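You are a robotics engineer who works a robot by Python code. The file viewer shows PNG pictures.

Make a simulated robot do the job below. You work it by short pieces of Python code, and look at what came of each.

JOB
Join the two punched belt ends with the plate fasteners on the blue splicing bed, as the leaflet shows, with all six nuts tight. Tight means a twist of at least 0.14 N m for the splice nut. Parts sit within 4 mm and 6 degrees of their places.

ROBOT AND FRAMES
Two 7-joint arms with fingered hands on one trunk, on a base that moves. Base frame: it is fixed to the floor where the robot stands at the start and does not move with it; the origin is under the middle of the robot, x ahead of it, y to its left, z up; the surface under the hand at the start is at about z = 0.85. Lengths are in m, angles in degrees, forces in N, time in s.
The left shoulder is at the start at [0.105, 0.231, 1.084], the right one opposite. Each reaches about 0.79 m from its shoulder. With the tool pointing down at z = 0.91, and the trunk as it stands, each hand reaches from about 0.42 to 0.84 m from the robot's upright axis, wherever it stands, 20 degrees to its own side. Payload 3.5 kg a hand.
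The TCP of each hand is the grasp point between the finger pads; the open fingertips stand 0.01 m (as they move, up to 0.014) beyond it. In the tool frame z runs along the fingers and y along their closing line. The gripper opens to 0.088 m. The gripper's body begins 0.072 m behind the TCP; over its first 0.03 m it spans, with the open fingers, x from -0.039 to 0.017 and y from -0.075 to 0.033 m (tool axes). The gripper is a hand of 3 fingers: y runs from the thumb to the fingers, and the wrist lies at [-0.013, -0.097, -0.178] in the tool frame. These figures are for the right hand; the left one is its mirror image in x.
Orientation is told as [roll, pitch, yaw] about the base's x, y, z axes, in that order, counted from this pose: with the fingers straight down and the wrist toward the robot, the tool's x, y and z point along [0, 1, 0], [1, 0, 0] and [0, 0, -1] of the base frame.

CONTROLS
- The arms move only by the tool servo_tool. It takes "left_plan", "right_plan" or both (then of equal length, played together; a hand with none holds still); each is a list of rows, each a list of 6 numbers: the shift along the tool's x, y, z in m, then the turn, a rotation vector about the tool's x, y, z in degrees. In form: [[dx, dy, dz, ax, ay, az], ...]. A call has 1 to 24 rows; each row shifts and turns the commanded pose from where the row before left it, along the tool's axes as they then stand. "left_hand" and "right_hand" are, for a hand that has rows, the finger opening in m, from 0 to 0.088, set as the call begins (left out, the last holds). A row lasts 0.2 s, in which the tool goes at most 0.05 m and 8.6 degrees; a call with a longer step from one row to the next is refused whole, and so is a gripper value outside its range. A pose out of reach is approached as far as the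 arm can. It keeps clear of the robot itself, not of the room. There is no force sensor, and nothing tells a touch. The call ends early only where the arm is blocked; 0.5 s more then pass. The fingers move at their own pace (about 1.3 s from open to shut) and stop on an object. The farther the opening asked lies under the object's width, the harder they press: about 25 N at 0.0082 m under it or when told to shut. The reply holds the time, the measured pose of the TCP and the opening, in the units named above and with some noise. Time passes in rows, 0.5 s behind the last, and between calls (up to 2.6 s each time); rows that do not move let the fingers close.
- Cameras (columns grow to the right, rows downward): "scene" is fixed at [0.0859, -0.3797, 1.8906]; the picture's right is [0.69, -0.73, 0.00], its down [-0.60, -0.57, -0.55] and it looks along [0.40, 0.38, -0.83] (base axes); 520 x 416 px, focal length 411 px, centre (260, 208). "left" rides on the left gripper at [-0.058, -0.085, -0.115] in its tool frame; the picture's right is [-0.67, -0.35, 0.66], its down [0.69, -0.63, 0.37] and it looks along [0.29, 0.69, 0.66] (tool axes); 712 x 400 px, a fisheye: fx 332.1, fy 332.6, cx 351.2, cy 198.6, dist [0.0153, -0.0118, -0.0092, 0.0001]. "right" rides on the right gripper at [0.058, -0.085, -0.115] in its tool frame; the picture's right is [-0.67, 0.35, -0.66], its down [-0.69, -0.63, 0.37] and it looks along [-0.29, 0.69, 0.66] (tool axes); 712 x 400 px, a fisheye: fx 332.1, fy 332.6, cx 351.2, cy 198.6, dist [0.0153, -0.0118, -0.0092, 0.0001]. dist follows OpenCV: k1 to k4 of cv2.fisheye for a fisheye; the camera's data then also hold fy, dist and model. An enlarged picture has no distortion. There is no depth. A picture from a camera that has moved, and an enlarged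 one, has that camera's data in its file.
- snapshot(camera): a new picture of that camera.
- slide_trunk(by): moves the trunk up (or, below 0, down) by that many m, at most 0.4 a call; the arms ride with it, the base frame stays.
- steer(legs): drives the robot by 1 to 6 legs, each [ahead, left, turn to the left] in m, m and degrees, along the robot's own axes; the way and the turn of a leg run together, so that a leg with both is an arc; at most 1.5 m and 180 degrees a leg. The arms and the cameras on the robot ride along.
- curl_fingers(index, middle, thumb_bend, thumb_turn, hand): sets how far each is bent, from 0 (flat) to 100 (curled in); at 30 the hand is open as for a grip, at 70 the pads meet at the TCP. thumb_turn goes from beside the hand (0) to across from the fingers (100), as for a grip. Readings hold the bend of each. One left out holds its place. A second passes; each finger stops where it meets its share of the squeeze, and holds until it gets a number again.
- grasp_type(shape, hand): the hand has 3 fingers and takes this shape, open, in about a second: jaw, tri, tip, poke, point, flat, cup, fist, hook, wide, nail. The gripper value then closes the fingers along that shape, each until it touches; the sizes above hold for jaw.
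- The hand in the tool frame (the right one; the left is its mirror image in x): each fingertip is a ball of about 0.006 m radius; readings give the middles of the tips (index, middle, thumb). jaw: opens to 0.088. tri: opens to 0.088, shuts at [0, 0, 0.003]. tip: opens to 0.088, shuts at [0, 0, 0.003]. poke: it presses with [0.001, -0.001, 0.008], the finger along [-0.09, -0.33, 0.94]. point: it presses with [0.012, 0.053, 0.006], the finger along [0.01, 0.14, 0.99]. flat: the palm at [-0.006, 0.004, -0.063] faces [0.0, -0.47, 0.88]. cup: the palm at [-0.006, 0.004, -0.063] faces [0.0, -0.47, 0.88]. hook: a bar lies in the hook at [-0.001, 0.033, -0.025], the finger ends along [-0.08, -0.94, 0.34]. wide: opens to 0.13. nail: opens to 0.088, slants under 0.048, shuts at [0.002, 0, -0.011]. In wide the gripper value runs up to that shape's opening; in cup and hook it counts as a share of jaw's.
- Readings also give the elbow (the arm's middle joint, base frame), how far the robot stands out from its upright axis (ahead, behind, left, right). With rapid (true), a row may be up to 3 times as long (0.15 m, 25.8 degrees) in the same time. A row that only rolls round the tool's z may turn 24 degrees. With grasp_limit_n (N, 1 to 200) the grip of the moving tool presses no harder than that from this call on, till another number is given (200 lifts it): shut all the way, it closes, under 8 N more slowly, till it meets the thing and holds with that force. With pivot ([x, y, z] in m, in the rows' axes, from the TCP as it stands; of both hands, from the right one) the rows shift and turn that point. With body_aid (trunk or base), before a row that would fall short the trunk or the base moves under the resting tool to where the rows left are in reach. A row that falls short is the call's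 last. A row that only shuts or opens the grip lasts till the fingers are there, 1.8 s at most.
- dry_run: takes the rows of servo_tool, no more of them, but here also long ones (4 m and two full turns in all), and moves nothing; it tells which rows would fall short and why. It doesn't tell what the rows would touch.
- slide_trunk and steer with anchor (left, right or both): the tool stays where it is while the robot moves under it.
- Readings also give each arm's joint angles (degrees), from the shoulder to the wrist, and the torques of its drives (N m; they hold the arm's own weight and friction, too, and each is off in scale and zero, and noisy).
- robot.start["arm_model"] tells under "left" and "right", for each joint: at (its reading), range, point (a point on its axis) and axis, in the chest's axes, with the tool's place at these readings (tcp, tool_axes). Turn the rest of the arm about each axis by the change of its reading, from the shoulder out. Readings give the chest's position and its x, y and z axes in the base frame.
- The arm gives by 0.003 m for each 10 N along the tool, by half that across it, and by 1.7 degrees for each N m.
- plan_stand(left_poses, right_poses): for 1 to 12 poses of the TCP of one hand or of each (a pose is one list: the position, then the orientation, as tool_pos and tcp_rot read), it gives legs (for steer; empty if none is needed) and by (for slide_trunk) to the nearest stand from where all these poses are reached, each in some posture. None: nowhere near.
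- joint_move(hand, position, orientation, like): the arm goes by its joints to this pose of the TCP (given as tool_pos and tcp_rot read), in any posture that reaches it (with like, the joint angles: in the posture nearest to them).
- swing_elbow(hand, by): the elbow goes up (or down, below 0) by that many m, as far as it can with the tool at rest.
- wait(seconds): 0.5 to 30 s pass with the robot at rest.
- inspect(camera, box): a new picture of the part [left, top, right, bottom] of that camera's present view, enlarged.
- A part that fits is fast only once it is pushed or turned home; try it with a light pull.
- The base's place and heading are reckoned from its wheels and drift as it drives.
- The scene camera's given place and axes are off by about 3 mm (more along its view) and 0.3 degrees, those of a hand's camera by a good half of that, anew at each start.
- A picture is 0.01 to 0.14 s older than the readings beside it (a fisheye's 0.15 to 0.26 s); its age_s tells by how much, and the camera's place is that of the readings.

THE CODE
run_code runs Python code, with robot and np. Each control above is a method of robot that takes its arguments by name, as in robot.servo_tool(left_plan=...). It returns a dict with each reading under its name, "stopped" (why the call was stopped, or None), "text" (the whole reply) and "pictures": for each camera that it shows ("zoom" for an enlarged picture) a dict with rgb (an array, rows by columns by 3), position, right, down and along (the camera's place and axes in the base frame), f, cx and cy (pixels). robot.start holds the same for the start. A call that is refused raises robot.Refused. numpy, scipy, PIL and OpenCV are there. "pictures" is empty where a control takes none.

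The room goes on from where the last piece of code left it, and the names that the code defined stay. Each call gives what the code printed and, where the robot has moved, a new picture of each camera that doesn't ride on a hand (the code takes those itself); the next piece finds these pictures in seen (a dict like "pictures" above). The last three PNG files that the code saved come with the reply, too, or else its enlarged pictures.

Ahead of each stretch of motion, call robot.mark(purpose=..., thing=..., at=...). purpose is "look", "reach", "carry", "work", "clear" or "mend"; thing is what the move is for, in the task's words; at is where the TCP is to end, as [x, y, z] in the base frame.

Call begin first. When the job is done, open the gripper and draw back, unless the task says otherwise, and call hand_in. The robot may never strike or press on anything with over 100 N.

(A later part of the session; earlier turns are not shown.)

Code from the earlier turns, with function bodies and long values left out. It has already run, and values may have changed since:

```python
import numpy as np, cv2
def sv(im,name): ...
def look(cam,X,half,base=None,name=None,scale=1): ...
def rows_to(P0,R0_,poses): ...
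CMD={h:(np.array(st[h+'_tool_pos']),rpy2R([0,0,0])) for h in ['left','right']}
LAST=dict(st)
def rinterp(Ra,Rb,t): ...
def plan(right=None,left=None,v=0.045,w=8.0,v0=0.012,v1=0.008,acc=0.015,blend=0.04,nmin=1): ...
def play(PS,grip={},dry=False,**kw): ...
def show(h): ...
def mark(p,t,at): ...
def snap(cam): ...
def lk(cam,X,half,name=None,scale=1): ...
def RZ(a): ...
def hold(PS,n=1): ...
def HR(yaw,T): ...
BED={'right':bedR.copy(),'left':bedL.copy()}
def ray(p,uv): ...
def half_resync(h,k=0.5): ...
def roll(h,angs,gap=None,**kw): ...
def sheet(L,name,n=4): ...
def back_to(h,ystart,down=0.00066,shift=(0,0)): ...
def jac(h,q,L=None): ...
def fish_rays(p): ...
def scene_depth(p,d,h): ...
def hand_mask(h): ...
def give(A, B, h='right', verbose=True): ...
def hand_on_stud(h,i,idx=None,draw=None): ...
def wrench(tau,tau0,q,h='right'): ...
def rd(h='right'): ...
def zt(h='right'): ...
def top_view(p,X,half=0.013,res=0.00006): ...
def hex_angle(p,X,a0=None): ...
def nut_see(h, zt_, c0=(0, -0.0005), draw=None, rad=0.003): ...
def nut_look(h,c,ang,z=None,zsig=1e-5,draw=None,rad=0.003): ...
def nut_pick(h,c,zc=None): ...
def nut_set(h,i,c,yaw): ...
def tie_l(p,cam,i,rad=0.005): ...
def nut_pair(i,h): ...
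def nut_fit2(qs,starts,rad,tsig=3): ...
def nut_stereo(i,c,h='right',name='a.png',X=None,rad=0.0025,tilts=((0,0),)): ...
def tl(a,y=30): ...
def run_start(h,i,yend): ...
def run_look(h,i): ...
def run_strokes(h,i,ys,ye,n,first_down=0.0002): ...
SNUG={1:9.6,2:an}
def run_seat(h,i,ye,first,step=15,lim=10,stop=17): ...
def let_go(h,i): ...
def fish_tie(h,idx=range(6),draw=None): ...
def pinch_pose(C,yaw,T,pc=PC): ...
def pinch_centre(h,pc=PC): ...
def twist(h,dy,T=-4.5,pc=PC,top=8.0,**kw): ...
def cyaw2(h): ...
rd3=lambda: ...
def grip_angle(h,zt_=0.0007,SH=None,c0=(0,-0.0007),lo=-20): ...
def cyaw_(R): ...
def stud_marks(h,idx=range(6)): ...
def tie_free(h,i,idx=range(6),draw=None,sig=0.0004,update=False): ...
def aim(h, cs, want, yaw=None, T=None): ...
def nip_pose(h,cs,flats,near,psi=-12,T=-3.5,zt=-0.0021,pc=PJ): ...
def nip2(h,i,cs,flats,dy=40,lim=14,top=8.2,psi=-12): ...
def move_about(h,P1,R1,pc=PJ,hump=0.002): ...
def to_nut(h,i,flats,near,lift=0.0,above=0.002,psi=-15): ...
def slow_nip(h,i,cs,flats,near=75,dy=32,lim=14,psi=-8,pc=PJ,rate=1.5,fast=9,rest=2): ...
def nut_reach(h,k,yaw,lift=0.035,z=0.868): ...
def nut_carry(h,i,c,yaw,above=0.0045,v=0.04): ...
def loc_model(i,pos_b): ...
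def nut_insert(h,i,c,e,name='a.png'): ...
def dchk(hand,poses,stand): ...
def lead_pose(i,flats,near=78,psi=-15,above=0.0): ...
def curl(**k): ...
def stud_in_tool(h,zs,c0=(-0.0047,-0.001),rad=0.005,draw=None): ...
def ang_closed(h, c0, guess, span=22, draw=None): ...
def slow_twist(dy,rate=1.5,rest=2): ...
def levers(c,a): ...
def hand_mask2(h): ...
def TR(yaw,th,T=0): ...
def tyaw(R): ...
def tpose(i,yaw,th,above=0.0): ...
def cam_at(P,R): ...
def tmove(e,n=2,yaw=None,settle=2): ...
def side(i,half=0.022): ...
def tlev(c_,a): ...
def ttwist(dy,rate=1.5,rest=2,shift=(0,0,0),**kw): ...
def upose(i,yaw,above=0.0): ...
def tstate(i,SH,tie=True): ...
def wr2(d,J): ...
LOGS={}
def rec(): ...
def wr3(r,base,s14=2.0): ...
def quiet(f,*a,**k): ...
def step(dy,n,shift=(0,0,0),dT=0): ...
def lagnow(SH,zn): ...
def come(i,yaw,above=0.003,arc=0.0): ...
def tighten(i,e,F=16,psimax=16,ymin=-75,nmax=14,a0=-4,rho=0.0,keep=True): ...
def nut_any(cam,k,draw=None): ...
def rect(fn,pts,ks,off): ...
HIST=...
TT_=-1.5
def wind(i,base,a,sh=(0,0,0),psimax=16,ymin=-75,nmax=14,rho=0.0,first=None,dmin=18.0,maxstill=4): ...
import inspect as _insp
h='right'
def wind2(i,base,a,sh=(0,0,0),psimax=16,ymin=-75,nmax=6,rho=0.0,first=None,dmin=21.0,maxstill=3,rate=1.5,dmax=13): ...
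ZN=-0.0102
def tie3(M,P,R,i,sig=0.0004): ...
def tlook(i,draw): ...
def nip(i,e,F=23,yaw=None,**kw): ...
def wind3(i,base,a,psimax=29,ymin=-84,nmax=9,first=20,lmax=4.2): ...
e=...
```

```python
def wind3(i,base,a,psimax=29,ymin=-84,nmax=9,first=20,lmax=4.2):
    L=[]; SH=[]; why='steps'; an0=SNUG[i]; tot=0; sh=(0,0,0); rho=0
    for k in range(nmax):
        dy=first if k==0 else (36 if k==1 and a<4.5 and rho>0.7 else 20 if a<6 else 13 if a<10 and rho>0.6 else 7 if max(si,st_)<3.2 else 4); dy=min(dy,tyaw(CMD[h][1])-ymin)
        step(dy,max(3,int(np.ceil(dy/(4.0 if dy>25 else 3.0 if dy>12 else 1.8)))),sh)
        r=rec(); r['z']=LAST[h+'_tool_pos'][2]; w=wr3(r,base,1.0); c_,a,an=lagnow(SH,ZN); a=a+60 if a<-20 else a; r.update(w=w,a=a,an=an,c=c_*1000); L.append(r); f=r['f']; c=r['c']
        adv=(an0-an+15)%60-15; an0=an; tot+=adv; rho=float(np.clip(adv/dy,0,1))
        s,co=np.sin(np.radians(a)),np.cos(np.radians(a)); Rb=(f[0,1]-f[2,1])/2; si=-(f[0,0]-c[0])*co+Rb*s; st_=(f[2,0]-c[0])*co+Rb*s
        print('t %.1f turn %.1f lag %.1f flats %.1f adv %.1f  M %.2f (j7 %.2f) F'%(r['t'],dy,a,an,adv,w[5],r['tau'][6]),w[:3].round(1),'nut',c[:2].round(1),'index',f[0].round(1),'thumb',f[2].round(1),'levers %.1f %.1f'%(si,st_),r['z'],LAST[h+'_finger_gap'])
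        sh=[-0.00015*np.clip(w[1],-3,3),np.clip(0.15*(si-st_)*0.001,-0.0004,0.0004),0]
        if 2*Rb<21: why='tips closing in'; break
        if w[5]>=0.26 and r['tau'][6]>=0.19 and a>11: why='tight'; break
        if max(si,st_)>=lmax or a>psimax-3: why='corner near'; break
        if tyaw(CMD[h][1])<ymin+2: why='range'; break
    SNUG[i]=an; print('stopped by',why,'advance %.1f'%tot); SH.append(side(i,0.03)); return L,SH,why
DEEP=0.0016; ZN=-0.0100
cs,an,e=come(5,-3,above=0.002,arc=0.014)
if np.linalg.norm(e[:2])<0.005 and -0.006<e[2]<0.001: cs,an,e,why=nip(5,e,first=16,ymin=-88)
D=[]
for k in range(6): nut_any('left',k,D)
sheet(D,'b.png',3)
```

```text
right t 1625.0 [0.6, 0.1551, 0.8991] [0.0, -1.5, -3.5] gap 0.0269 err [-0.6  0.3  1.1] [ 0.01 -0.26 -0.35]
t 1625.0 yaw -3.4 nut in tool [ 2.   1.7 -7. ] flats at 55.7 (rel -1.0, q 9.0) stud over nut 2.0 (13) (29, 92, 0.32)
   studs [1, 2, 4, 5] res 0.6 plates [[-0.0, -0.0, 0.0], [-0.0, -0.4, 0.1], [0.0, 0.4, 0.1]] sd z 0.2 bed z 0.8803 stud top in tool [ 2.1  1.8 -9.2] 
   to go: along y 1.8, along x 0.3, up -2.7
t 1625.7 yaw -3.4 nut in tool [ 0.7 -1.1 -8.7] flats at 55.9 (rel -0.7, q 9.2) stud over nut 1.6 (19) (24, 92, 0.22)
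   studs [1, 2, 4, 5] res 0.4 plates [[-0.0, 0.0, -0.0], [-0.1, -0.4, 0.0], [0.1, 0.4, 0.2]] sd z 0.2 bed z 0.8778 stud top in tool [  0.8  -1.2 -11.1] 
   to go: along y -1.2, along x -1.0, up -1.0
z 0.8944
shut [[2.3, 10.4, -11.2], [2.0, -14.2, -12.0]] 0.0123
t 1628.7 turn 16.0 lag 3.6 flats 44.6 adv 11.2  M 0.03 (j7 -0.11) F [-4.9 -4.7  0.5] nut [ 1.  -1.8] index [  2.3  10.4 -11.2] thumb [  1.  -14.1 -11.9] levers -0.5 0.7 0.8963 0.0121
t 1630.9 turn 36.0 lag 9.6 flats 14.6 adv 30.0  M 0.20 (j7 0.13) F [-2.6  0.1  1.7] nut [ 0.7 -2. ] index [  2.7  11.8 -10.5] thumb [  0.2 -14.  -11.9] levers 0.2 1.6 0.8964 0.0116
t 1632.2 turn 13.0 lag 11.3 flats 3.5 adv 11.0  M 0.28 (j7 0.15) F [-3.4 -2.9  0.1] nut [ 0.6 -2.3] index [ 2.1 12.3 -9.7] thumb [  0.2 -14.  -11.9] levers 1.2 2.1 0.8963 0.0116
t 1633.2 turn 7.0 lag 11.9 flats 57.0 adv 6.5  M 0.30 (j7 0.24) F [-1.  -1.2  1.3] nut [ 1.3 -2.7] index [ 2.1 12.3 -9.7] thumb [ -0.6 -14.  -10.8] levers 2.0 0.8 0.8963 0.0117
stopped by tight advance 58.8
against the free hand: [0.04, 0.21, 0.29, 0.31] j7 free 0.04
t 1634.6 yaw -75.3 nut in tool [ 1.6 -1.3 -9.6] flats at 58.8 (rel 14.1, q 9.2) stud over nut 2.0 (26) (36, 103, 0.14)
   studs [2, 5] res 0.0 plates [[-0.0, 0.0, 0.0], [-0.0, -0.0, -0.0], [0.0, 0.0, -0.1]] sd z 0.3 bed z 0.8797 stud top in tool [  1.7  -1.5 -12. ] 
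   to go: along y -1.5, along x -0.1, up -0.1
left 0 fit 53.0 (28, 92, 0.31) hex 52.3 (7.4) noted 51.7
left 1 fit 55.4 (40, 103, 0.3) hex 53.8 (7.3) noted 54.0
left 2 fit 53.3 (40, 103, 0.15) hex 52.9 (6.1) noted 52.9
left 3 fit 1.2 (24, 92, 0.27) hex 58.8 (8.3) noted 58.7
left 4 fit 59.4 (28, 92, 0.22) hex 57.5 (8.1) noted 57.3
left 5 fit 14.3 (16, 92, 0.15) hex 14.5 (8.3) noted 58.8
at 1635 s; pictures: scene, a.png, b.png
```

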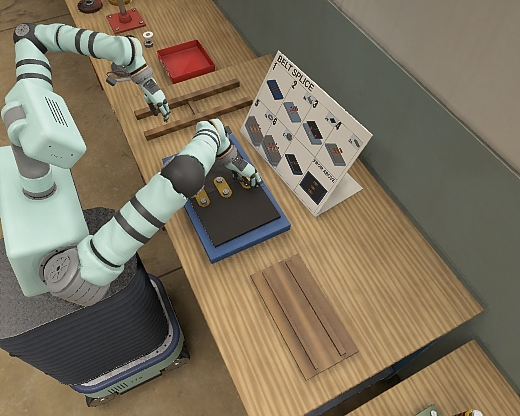

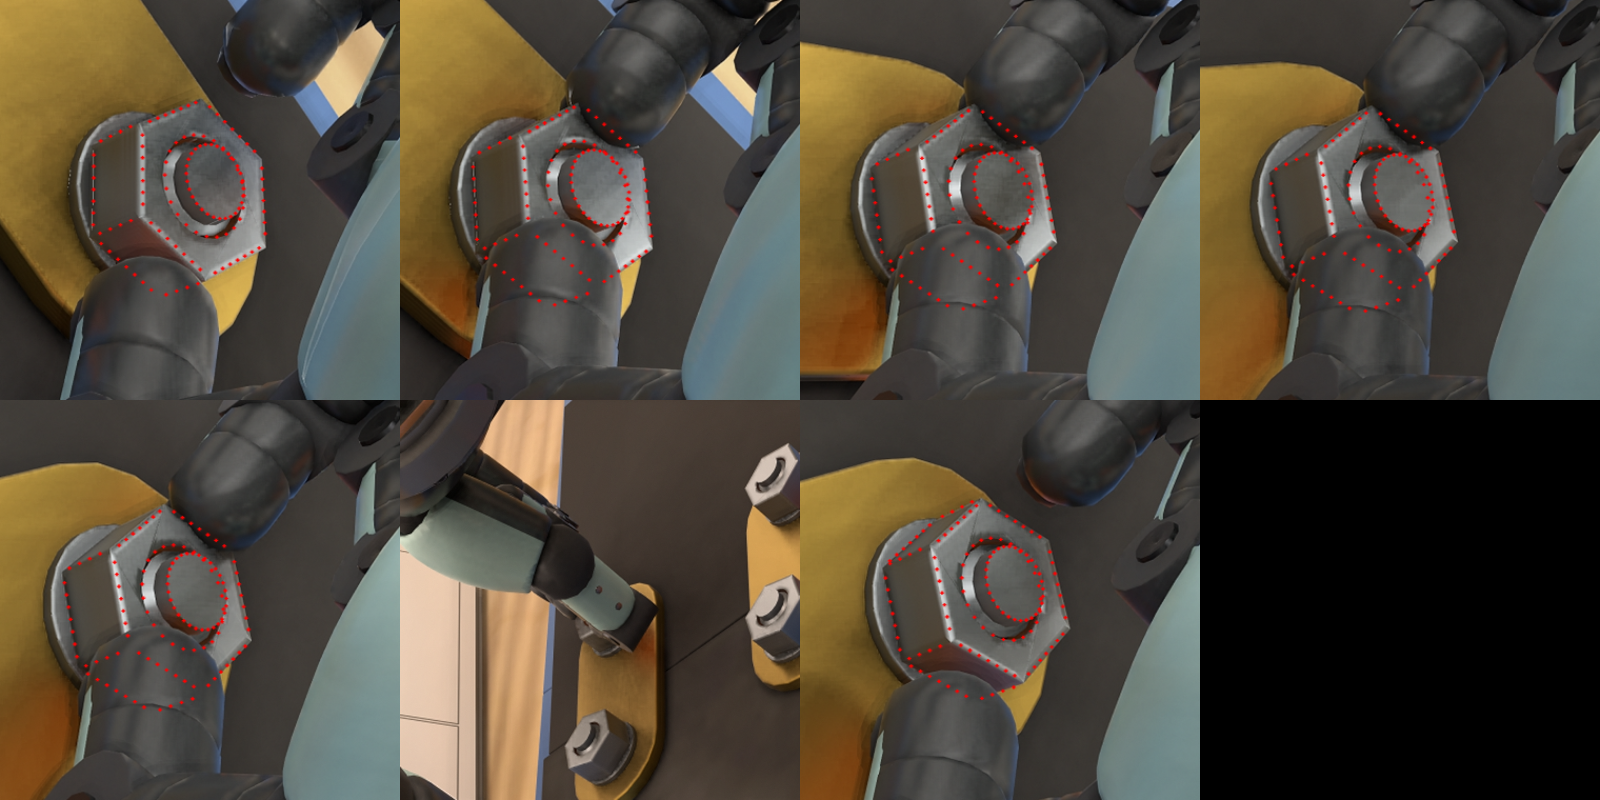

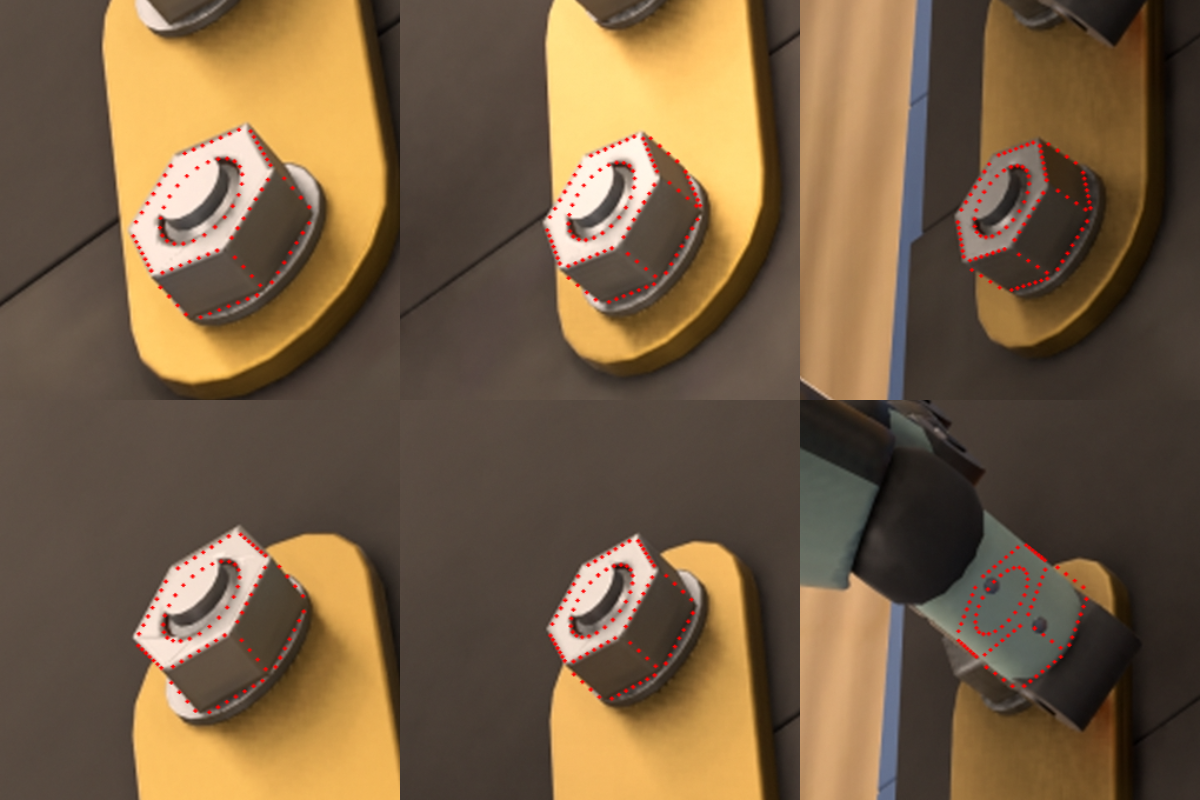

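```python
cs,an,e=come(2,-6,above=0.002,arc=0.014)
if np.linalg.norm(e[:2])<0.005 and -0.006<e[2]<0.001: cs,an,e,why=nip(2,e,first=16,ymin=-85)
```

```text
right t 1637.3 [0.6163, 0.2036, 0.8968] [0.0, -1.6, -6.2] gap 0.0271 err [0.5 1.4 0.4] [ 0.13 -0.23 -0.25]
t 1637.3 yaw -6.2 nut in tool [ 0.8  2.6 -7.4] flats at 52.9 (rel -0.9, q 8.8) stud over nut 1.9 (23) (26, 92, 0.35)
   studs [1, 2] res 0.2 plates [[0.0, 0.0, -0.0], [-0.1, -0.4, 0.1], [0.1, 0.4, -0.2]] sd z 0.8 bed z 0.8802 stud top in tool [ 0.9  2.5 -9.7] 
   to go: along y 2.5, along x -0.9, up -2.2
t 1638.0 yaw -6.3 nut in tool [  1.7  -0.1 -10.3] flats at 53.3 (rel -0.4, q 8.7) stud over nut 1.7 (22) (30, 92, 0.55)
   studs [1, 2] res 0.1 plates [[-0.0, -0.0, 0.0], [-0.1, -0.4, 0.1], [0.1, 0.4, -0.1]] sd z 0.7 bed z 0.8800 stud top in tool [  1.9  -0.2 -12.8] 
   to go: along y -0.3, along x 0.1, up 0.8
z 0.8954
shut [[4.1, 13.1, -10.6], [1.6, -13.2, -11.8]] 0.0142
t 1641.1 turn 16.0 lag 6.4 flats 44.4 adv 8.9  M 0.03 (j7 0.12) F [ 1.5 -0.8  1.5] nut [ 2.9 -0.5] index [ 3.3 12.1 -9.6] thumb [  2.2 -12.4 -12.8] levers 0.9 0.7 0.8959 0.0129
t 1642.1 turn 7.0 lag 6.5 flats 37.5 adv 6.9  M -0.01 (j7 0.13) F [ 3.7 -2.6  1.8] nut [ 2.9 -0.6] index [  3.9  13.5 -10.2] thumb [  2.2 -12.4 -12.8] levers 0.5 0.7 0.8958 0.0125
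t 1643.4 turn 13.0 lag 5.8 flats 23.9 adv 13.6  M 0.08 (j7 0.15) F [ 1.3 -1.1  1. ] nut [ 2.4 -0.7] index [ 2.7 13.3 -9.8] thumb [  2.2 -12.4 -12.8] levers 1.0 1.1 0.8951 0.0119
t 1645.1 turn 20.0 lag 6.7 flats 5.0 adv 18.9  M 0.17 (j7 0.22) F [ 1.5 -1.   2.6] nut [ 2. -1.] index [ 2.7 13.3 -9.8] thumb [  1.2 -13.1 -12.6] levers 0.8 0.8 0.8953 0.0118
t 1646.3 turn 13.0 lag 9.5 flats 54.9 adv 10.1  M 0.24 (j7 0.27) F [ 1.6 -1.   2.6] nut [ 1.9 -1.2] index [ 2.7 13.3 -9.8] thumb [  0.6 -12.7 -10.6] levers 1.3 0.9 0.8962 0.0118
t 1647.8 turn 10.0 lag 15.4 flats 50.7 adv 4.2  M 0.32 (j7 0.23) F [-2.  -0.5  2.4] nut [ 1.3 -1.4] index [ 2.7 13.3 -9.8] thumb [  0.6 -12.7 -10.6] levers 2.1 2.7 0.8963 0.0119
stopped by tight advance 62.6
against the free hand: [0.07, 0.02, 0.11, 0.21, 0.27, 0.35] j7 free 0.04
t 1649.2 yaw -85.2 nut in tool [ 0.6 -0.3 -9.5] flats at 52.8 (rel 18.0, q 9.1) stud over nut 1.8 (14) (25, 103, 0.33)
   studs [1, 4, 2] res 0.2 plates [[-0.0, -0.0, -0.0], [0.0, -0.3, 0.1], [0.0, 0.3, -0.0]] sd z 0.4 bed z 0.8801 stud top in tool [  0.6  -0.2 -11.7] 
   to go: along y -0.2, along x -1.2, up -0.3
at 1649 s; pictures: scene, a.png
```

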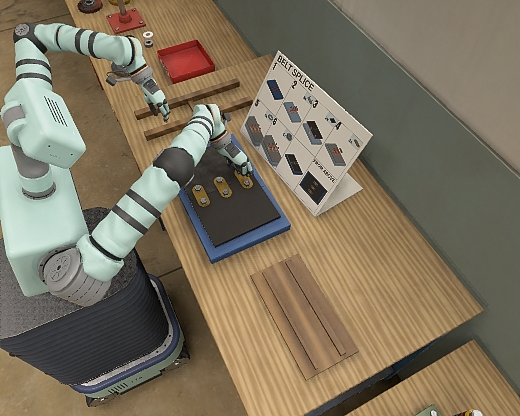

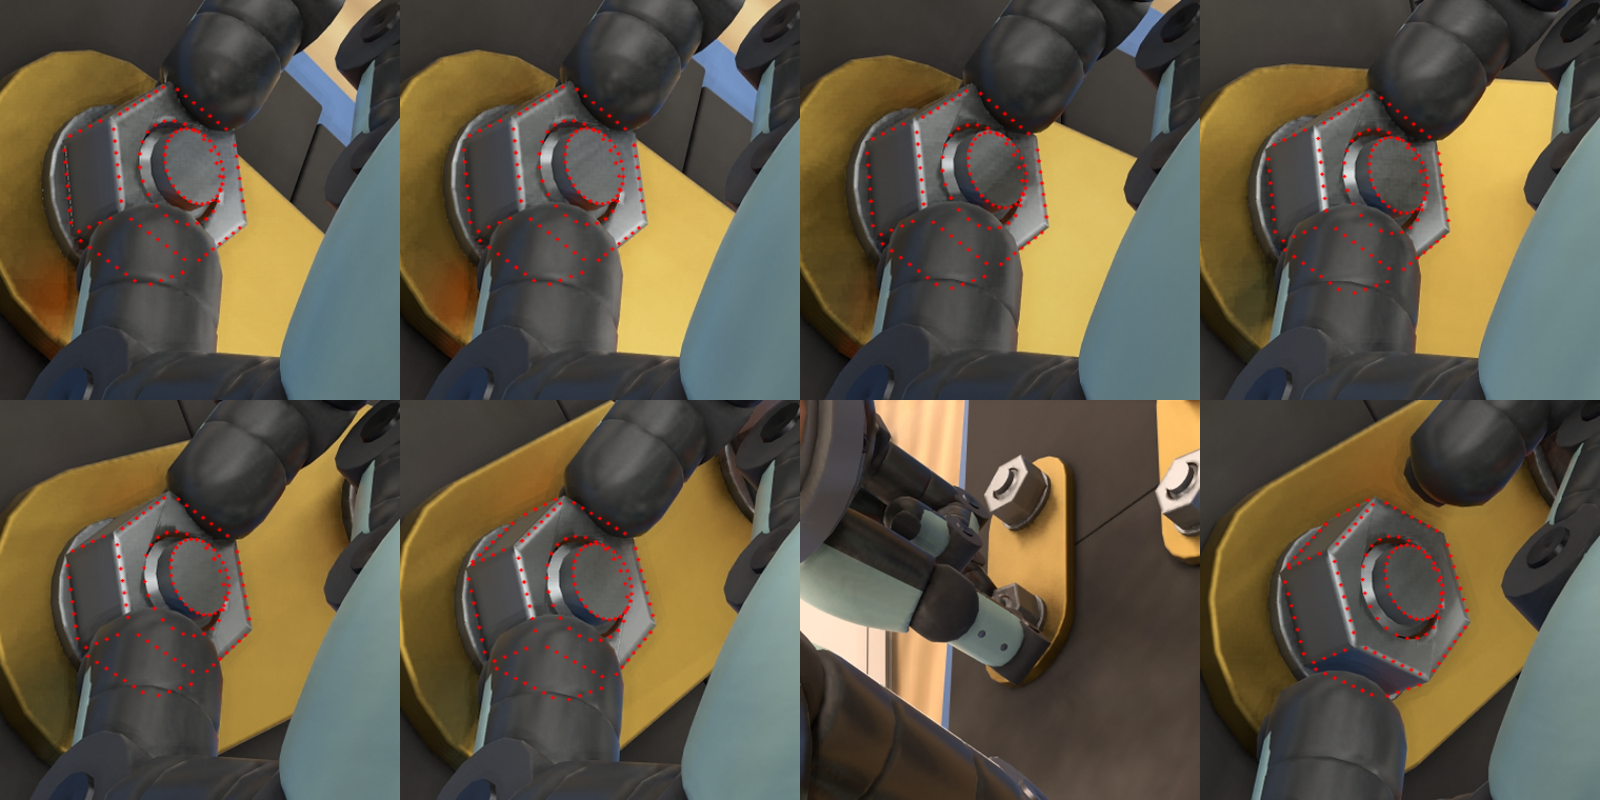

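```python
src=_insp.getsource(wind3).replace("36 if k==1 and a<4.5 and rho>0.7","36 if k==1 and a<7.5 and rho>0.5"); exec(src,globals())
cs,an,e=come(1,-5,above=0.002,arc=0.014)
if np.linalg.norm(e[:2])<0.005 and -0.006<e[2]<0.001: cs,an,e,why=nip(1,e,first=16,ymin=-85)
D=[]
for k in range(6): nut_any('left',k,D)
sheet(D,'b.png',3)
```

```text
right t 1652.3 [0.5497, 0.2269, 0.8961] [0.1, -1.1, -5.4] gap 0.0265 err [-2.2  2.2 -1.3] [ 0.22  0.33 -0.43]
t 1652.3 yaw -5.4 nut in tool [-0.1  2.6 -8.7] flats at 54.1 (rel -0.5, q 9.1) stud over nut 1.9 (23) (25, 92, 0.53)
   studs [0, 1] res 0.1 plates [[0.1, -0.2, -0.2], [-0.1, 0.2, 0.2], [0.0, 0.0, 0.0]] sd z 0.7 bed z 0.8792 stud top in tool [ -0.4   2.9 -10.5] 
   to go: along y 2.9, along x -2.2, up -1.5
t 1653.0 yaw -5.5 nut in tool [ 1.5  0.7 -8.2] flats at 54.1 (rel -0.4, q 9.0) stud over nut 1.6 (25) (28, 92, 0.33)
   studs [0, 1] res 0.1 plates [[-0.1, -0.2, 0.2], [0.1, 0.2, -0.2], [0.0, 0.0, 0.0]] sd z 0.8 bed z 0.8802 stud top in tool [  1.7   0.5 -10.7] 
   to go: along y 0.5, along x -0.1, up -1.3
z 0.8964
t 1653.7 yaw -5.4 nut in tool [ 1.3  0.2 -9.7] flats at 54.0 (rel -0.6, q 9.2) stud over nut 1.6 (19) (32, 92, 0.24)
   studs [0, 1] res 0.1 plates [[-0.0, -0.2, 0.0], [0.0, 0.2, -0.0], [0.0, 0.0, 0.0]] sd z 0.7 bed z 0.8798 stud top in tool [  1.5   0.  -12.2] 
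   to go: along y -0.0, along x -0.3, up 0.2
z 0.8955
shut [[2.2, 11.5, -9.8], [2.0, -13.2, -11.2]] 0.0128
t 1656.9 turn 16.0 lag 3.3 flats 42.2 adv 11.8  M 0.07 (j7 0.08) F [ 0.7 -3.2  1.5] nut [ 2.1 -1.2] index [ 2.2 11.5 -9.8] thumb [  0.9 -12.7 -12.7] levers 0.6 -0.5 0.896 0.0122
t 1659.1 turn 36.0 lag 6.9 flats 9.9 adv 32.3  M 0.16 (j7 0.05) F [-2.4 -3.5  2.1] nut [ 1.6 -1. ] index [ 2.2 11.5 -9.8] thumb [ -0.1 -13.5 -12.1] levers 0.9 -0.2 0.8966 0.0121
t 1660.5 turn 13.0 lag 10.1 flats 0.1 adv 9.8  M 0.23 (j7 0.20) F [ 0.2 -1.8  2.3] nut [ 1.3 -1.3] index [ 2.2 11.5 -9.8] thumb [ -0.7 -13.3 -12.4] levers 1.3 0.2 0.8967 0.012
t 1661.6 turn 7.0 lag 10.4 flats 54.0 adv 6.1  M 0.33 (j7 0.26) F [-0.5 -1.9  1.9] nut [ 1.7 -1.3] index [ 2.2 11.5 -9.8] thumb [  0.  -12.5 -11.5] levers 1.7 0.5 0.8967 0.012
t 1662.7 turn 7.0 lag 15.9 flats 52.1 adv 1.9  M 0.21 (j7 0.41) F [ 7.4 -1.2  1.1] nut [ 3.4 -1.8] index [ 2.2 11.5 -9.8] thumb [  1.1 -13.3 -11.8] levers 4.6 1.2 0.8957 0.0119
stopped by corner near advance 61.9
against the free hand: [0.06, 0.15, 0.23, 0.33, 0.21] j7 free 0.05
t 1664.3 yaw -84.1 nut in tool [ 0.8 -1.  -9.5] flats at 53.3 (rel 17.4, q 9.4) stud over nut 1.9 (17) (27, 103, 0.39)
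   studs [2, 3, 5, 1] res 0.5 plates [[0.1, -0.1, 0.2], [0.0, -0.4, -0.1], [-0.1, 0.6, -0.5]] sd z 0.3 bed z 0.8805 stud top in tool [  0.8  -0.9 -11.7] 
   to go: along y -1.0, along x -1.0, up -0.3
left 0 fit 53.0 (32, 92, 0.4) hex 52.2 (6.9) noted 51.7
left 1 fit 53.0 (16, 103, 0.12) hex 53.1 (2.5) noted 53.3
left 2 fit 54.2 (41, 103, 0.13) hex 53.3 (7.6) noted 52.8
left 3 fit 0.8 (27, 92, 0.22) hex 59.0 (8.4) noted 58.7
left 4 fit 56.0 (18, 92, 0.32) hex 57.4 (7.7) noted 57.3
left 5 fit 0.3 (25, 92, 0.2) hex 59.1 (6.2) noted 58.8
at 1664 s; pictures: scene, a.png, b.png
```

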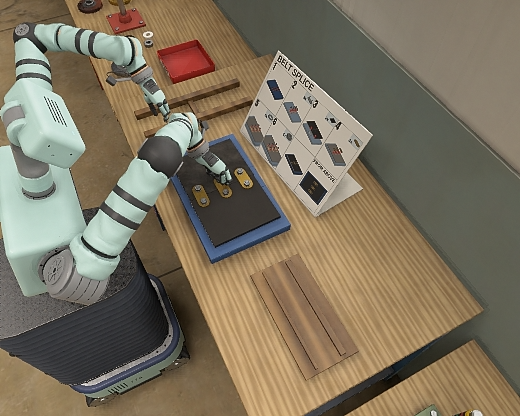

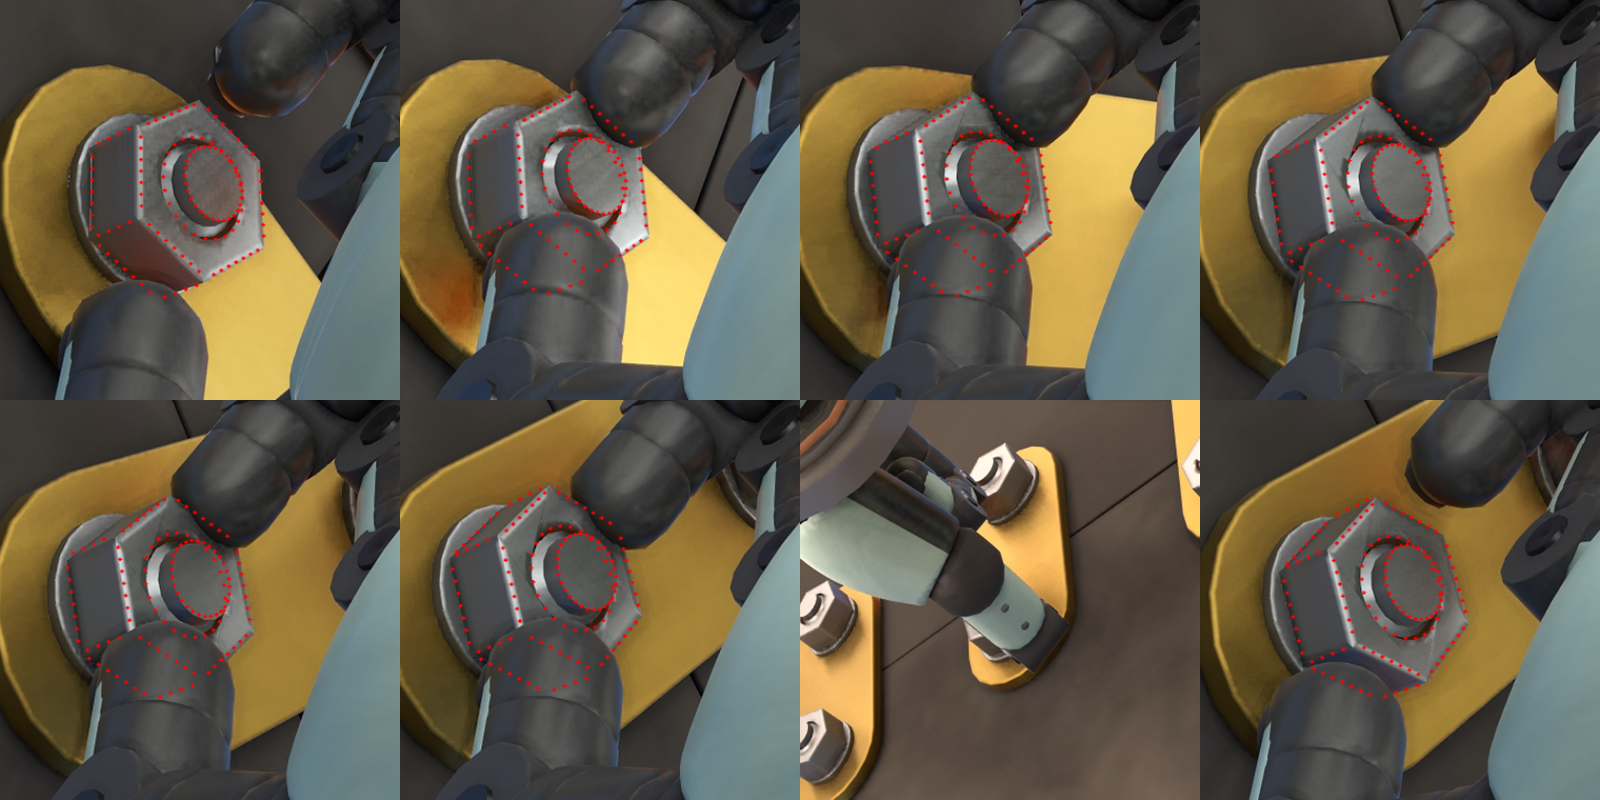

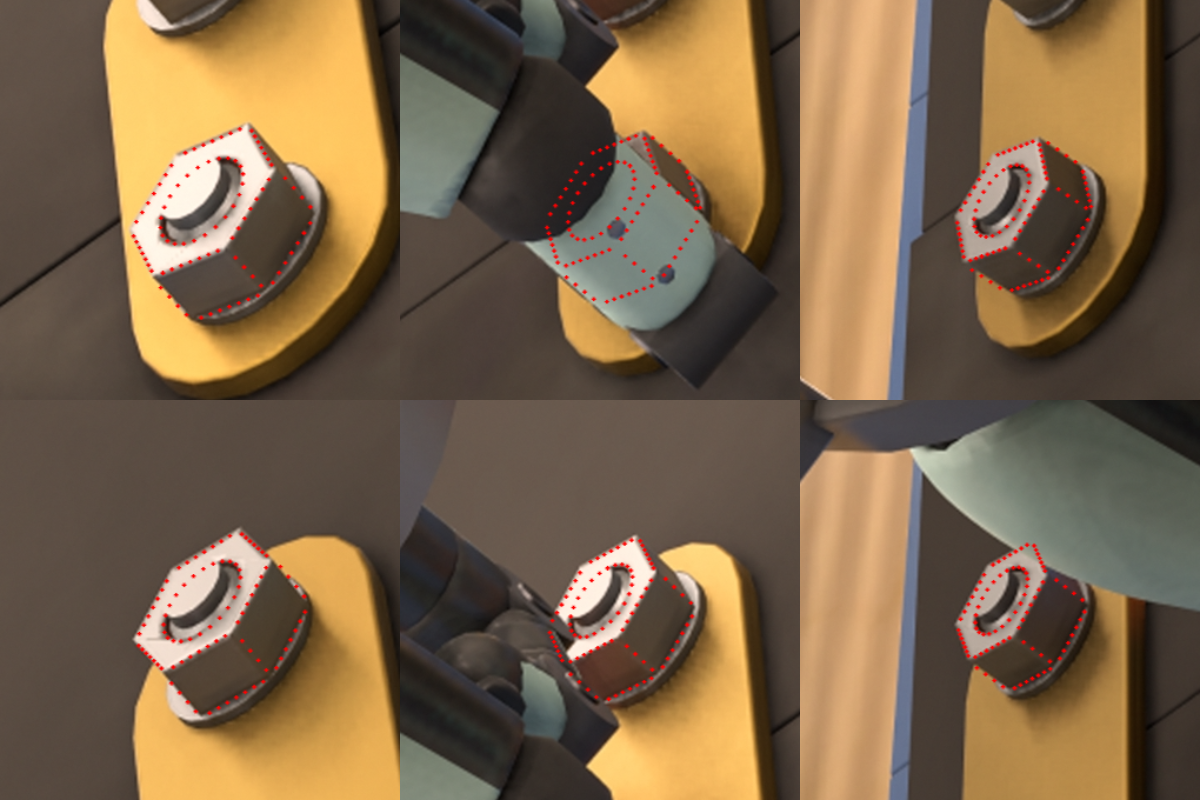

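```python
cs,an,e,why=nip(1,e,yaw=-66,first=15,ymin=-84,nmax=1)
```

```text
t 1665.5 yaw -66.4 nut in tool [  2.9   0.5 -10.4] flats at 53.0 (rel -0.6, q 9.5) stud over nut 2.1 (43) (22, 92, 0.41)
   studs [2, 3, 5, 1] res 0.4 plates [[0.1, -0.1, 0.1], [-0.0, -0.3, 0.0], [-0.1, 0.4, -0.5]] sd z 0.3 bed z 0.8805 stud top in tool [  2.9   0.5 -12.5] 
   to go: along y 0.5, along x 1.1, up 0.6
z 0.8951
shut [[3.2, 12.8, -9.8], [1.7, -12.3, -11.9]] 0.0132
t 1668.5 turn 15.0 lag 11.9 flats 51.2 adv 1.8  M 0.33 (j7 0.07) F [-5.8  0.1  3.3] nut [ 1.3 -1.1] index [ 3.2 12.8 -9.8] thumb [ -1.8 -13.3 -11.7] levers 0.8 -0.3 0.8959 0.0131
stopped by steps advance 1.8
against the free hand: [0.3] j7 free 0.04
t 1669.9 yaw -81.1 nut in tool [  2.9  -0.4 -10.4] flats at 53.2 (rel 14.4, q 9.4) stud over nut 1.8 (14) (30, 103, 0.44)
   studs [2, 3, 5, 1] res 0.4 plates [[0.1, -0.1, 0.1], [0.0, -0.4, -0.0], [-0.1, 0.6, -0.5]] sd z 0.3 bed z 0.8805 stud top in tool [  2.9  -0.4 -12.6] 
   to go: along y -0.5, along x 1.1, up 0.5
at 1670 s; pictures: scene, a.png
```

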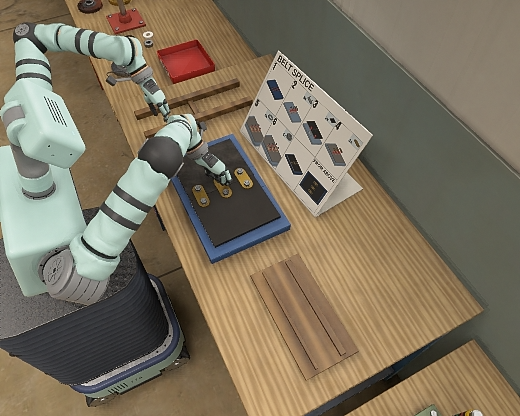

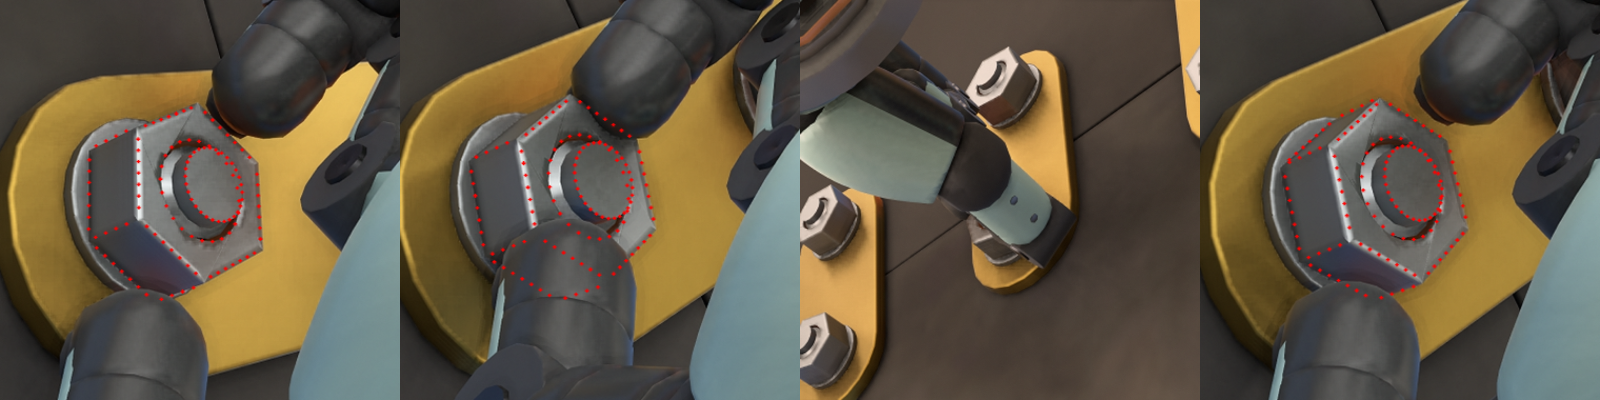

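```python
half_resync(h); P0,R0=CMD[h]; R1=HR(-45,TT_); P1=np.array([0.53,0.10,1.02]); mark('clear','splice nut',P1)
PS=hold(plan([(P0+[0,0,0.05],rinterp(R0,R1,0.15)),(P1,R1)],None,v=0.035,v0=0.008,v1=0.008,acc=0.012,blend=0.03),1)
t=robot.dry_run(right_plan=rows_to(*CMD[h],PS[h]))['text']; print(len(PS[h]),'short' in t)
if 'short' not in t:
    k=next(j for j,(p_,_) in enumerate(PS[h]) if p_[2]>P0[2]+0.035)+1
    play({h:PS[h][:k]}); play({h:PS[h][k:]},{h:0.07}); show(h)
    D=[]
    for k in range(6): nut_any('left',k,D)
    sheet(D,'b.png',3)
    C=BED['left'][:3]+[0,0,0.02]; A=lk('left',C,0.13); B=look('scene',C,0.24,snap('scene'))
    sv(np.hstack([cv2.resize(A['rgb'],(int(712*A['rgb'].shape[1]/A['rgb'].shape[0]),712)),cv2.resize(B['rgb'],(712,712))]),'a.png')
else: print(t)
```

```text
9 False
right t 1672.8 [0.5307, 0.1026, 1.0177] [0.0, -1.5, -45.2] gap 0.0702 err [ 1.4  3.  -2. ] [ 0.08 -0.17 -0.09]
left 0 fit 51.8 (21, 92, 0.14) hex 52.3 (7.3) noted 51.7
left 1 fit 54.5 (37, 103, 0.3) hex 53.2 (7.6) noted 53.2
left 2 fit 53.5 (41, 103, 0.16) hex 53.3 (7.3) noted 52.8
left 3 fit 59.0 (20, 92, 0.14) hex 58.9 (8.6) noted 58.7
left 4 fit 1.0 (24, 92, 0.28) hex 57.7 (8.0) noted 57.3
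left 5 fit 0.7 (36, 103, 0.18) hex 59.1 (7.1) noted 58.8
at 1673 s; pictures: scene, b.png, a.png
```

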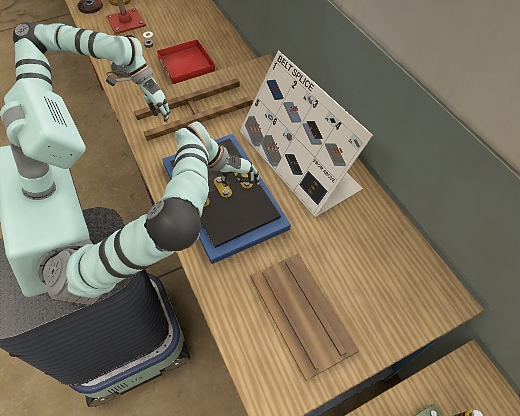

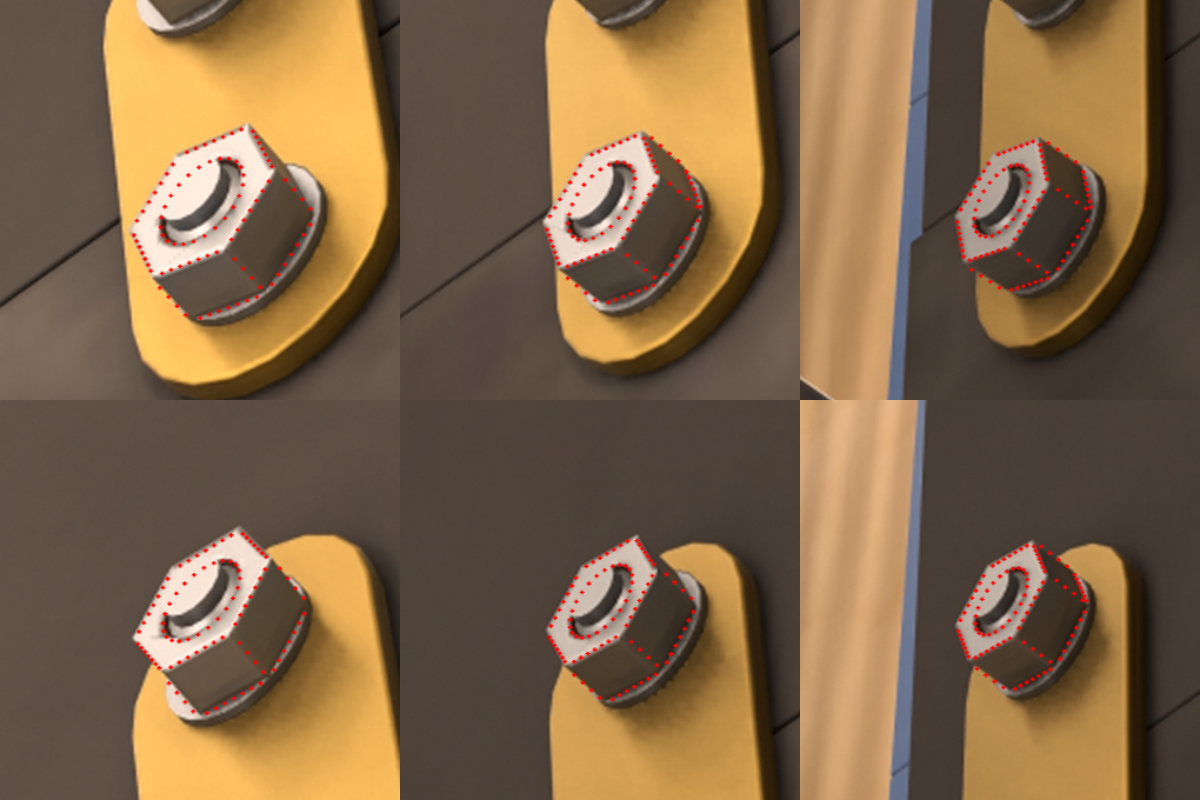

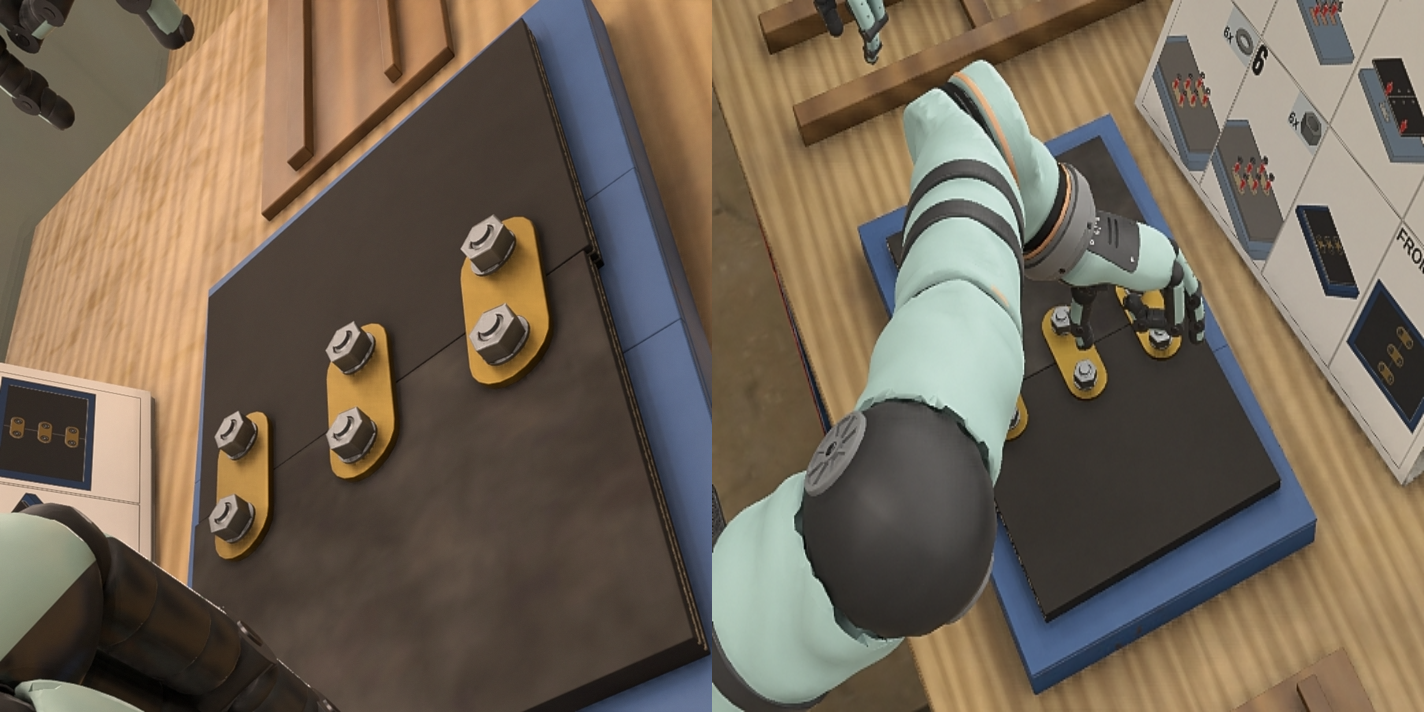

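```python
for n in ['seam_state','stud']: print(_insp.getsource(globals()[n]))
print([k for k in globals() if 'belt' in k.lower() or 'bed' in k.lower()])
Rb=RZ(-20.2); O=BED['left'][:3]
ims=[]
for u in (-0.112,0.112):
    X=O+Rb@np.array([u,0,0.010]); p=lk('left',X,0.02); ims.append(p)
sv(np.hstack([cv2.resize(q['rgb'],(712,712)) for q in ims]),'a.png'); EDG=ims; print([q['rgb'].shape for q in ims])
```

```text
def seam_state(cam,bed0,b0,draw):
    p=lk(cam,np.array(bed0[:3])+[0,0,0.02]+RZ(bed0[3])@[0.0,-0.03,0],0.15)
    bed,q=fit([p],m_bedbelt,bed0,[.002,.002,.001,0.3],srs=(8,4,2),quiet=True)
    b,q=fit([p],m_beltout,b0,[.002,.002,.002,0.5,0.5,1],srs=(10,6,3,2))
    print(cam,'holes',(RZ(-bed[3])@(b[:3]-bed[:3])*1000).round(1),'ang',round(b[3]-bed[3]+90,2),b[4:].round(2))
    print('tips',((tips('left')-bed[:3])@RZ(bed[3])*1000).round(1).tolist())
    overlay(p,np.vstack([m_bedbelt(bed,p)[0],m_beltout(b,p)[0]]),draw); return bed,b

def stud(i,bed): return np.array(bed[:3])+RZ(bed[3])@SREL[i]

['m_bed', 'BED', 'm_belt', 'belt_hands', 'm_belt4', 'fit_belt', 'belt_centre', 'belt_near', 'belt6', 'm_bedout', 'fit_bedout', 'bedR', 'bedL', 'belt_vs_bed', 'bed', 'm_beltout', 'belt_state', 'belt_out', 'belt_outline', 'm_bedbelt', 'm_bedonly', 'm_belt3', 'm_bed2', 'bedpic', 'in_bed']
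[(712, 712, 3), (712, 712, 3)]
at 1673 s; pictures: a.png
```

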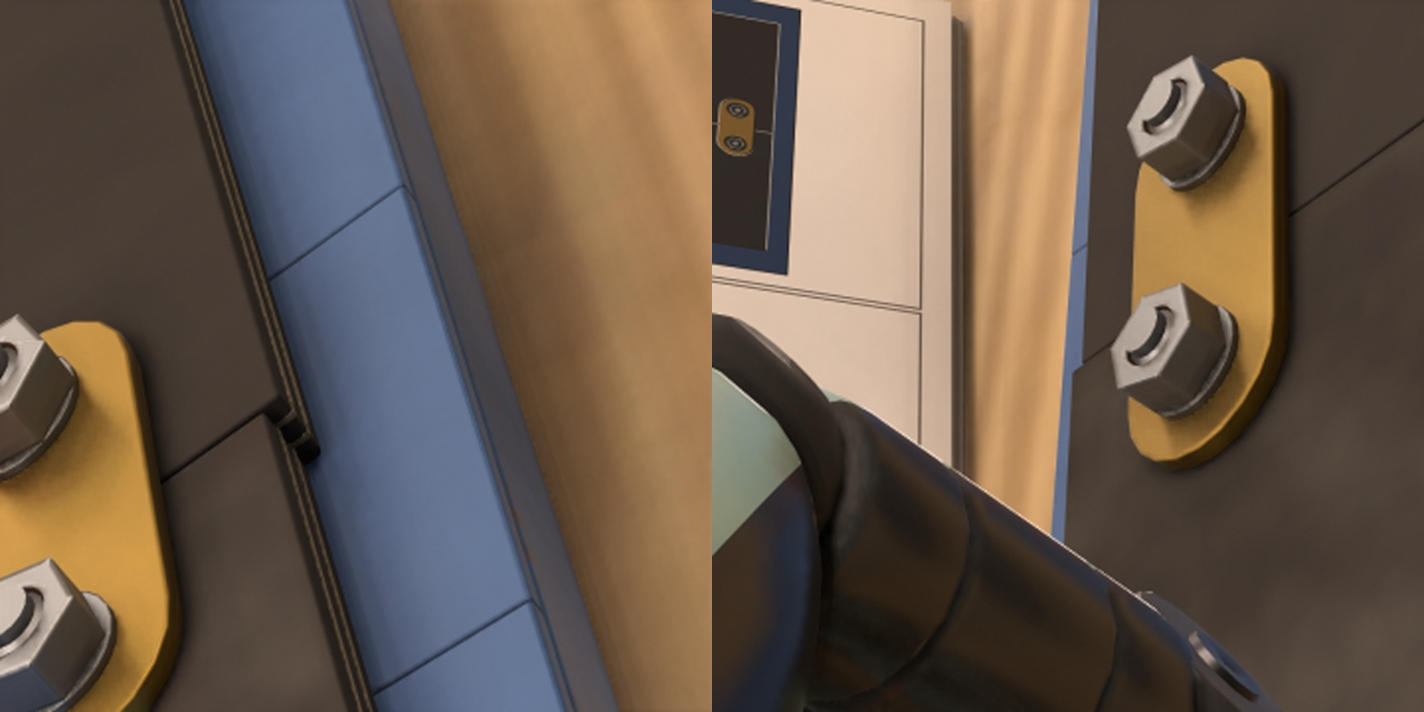

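```python
def onz(p,uv,z):
    o,d=ray(p,uv); X=o+d*(z-o[2])/d[2]; return ((X-O)@Rb*1000).round(1)
z=O[2]+0.012
for zz_ in (0.010,0.012):
    z=O[2]+zz_
    print('near edge: right belt',onz(EDG[0],(281,398),z),'left belt',onz(EDG[0],(264,413),z))
    print('far edge: right belt',onz(EDG[1],(1083-712,364),z),'left belt',onz(EDG[1],(1072-712,373),z))
```

```text
near edge: right belt [-102.3   -2.2   10. ] left belt [-99.7  -1.6  10. ]
far edge: right belt [107.6   4.4  10. ] left belt [110.5   4.8  10. ]
near edge: right belt [-102.9    0.6   12. ] left belt [-100.3    1.2   12. ]
far edge: right belt [105.1   7.1  12. ] left belt [107.9   7.5  12. ]
at 1673 s; pictures: none, as the robot has not moved
```

Request:
hand_in()

```text
Handed in.
```

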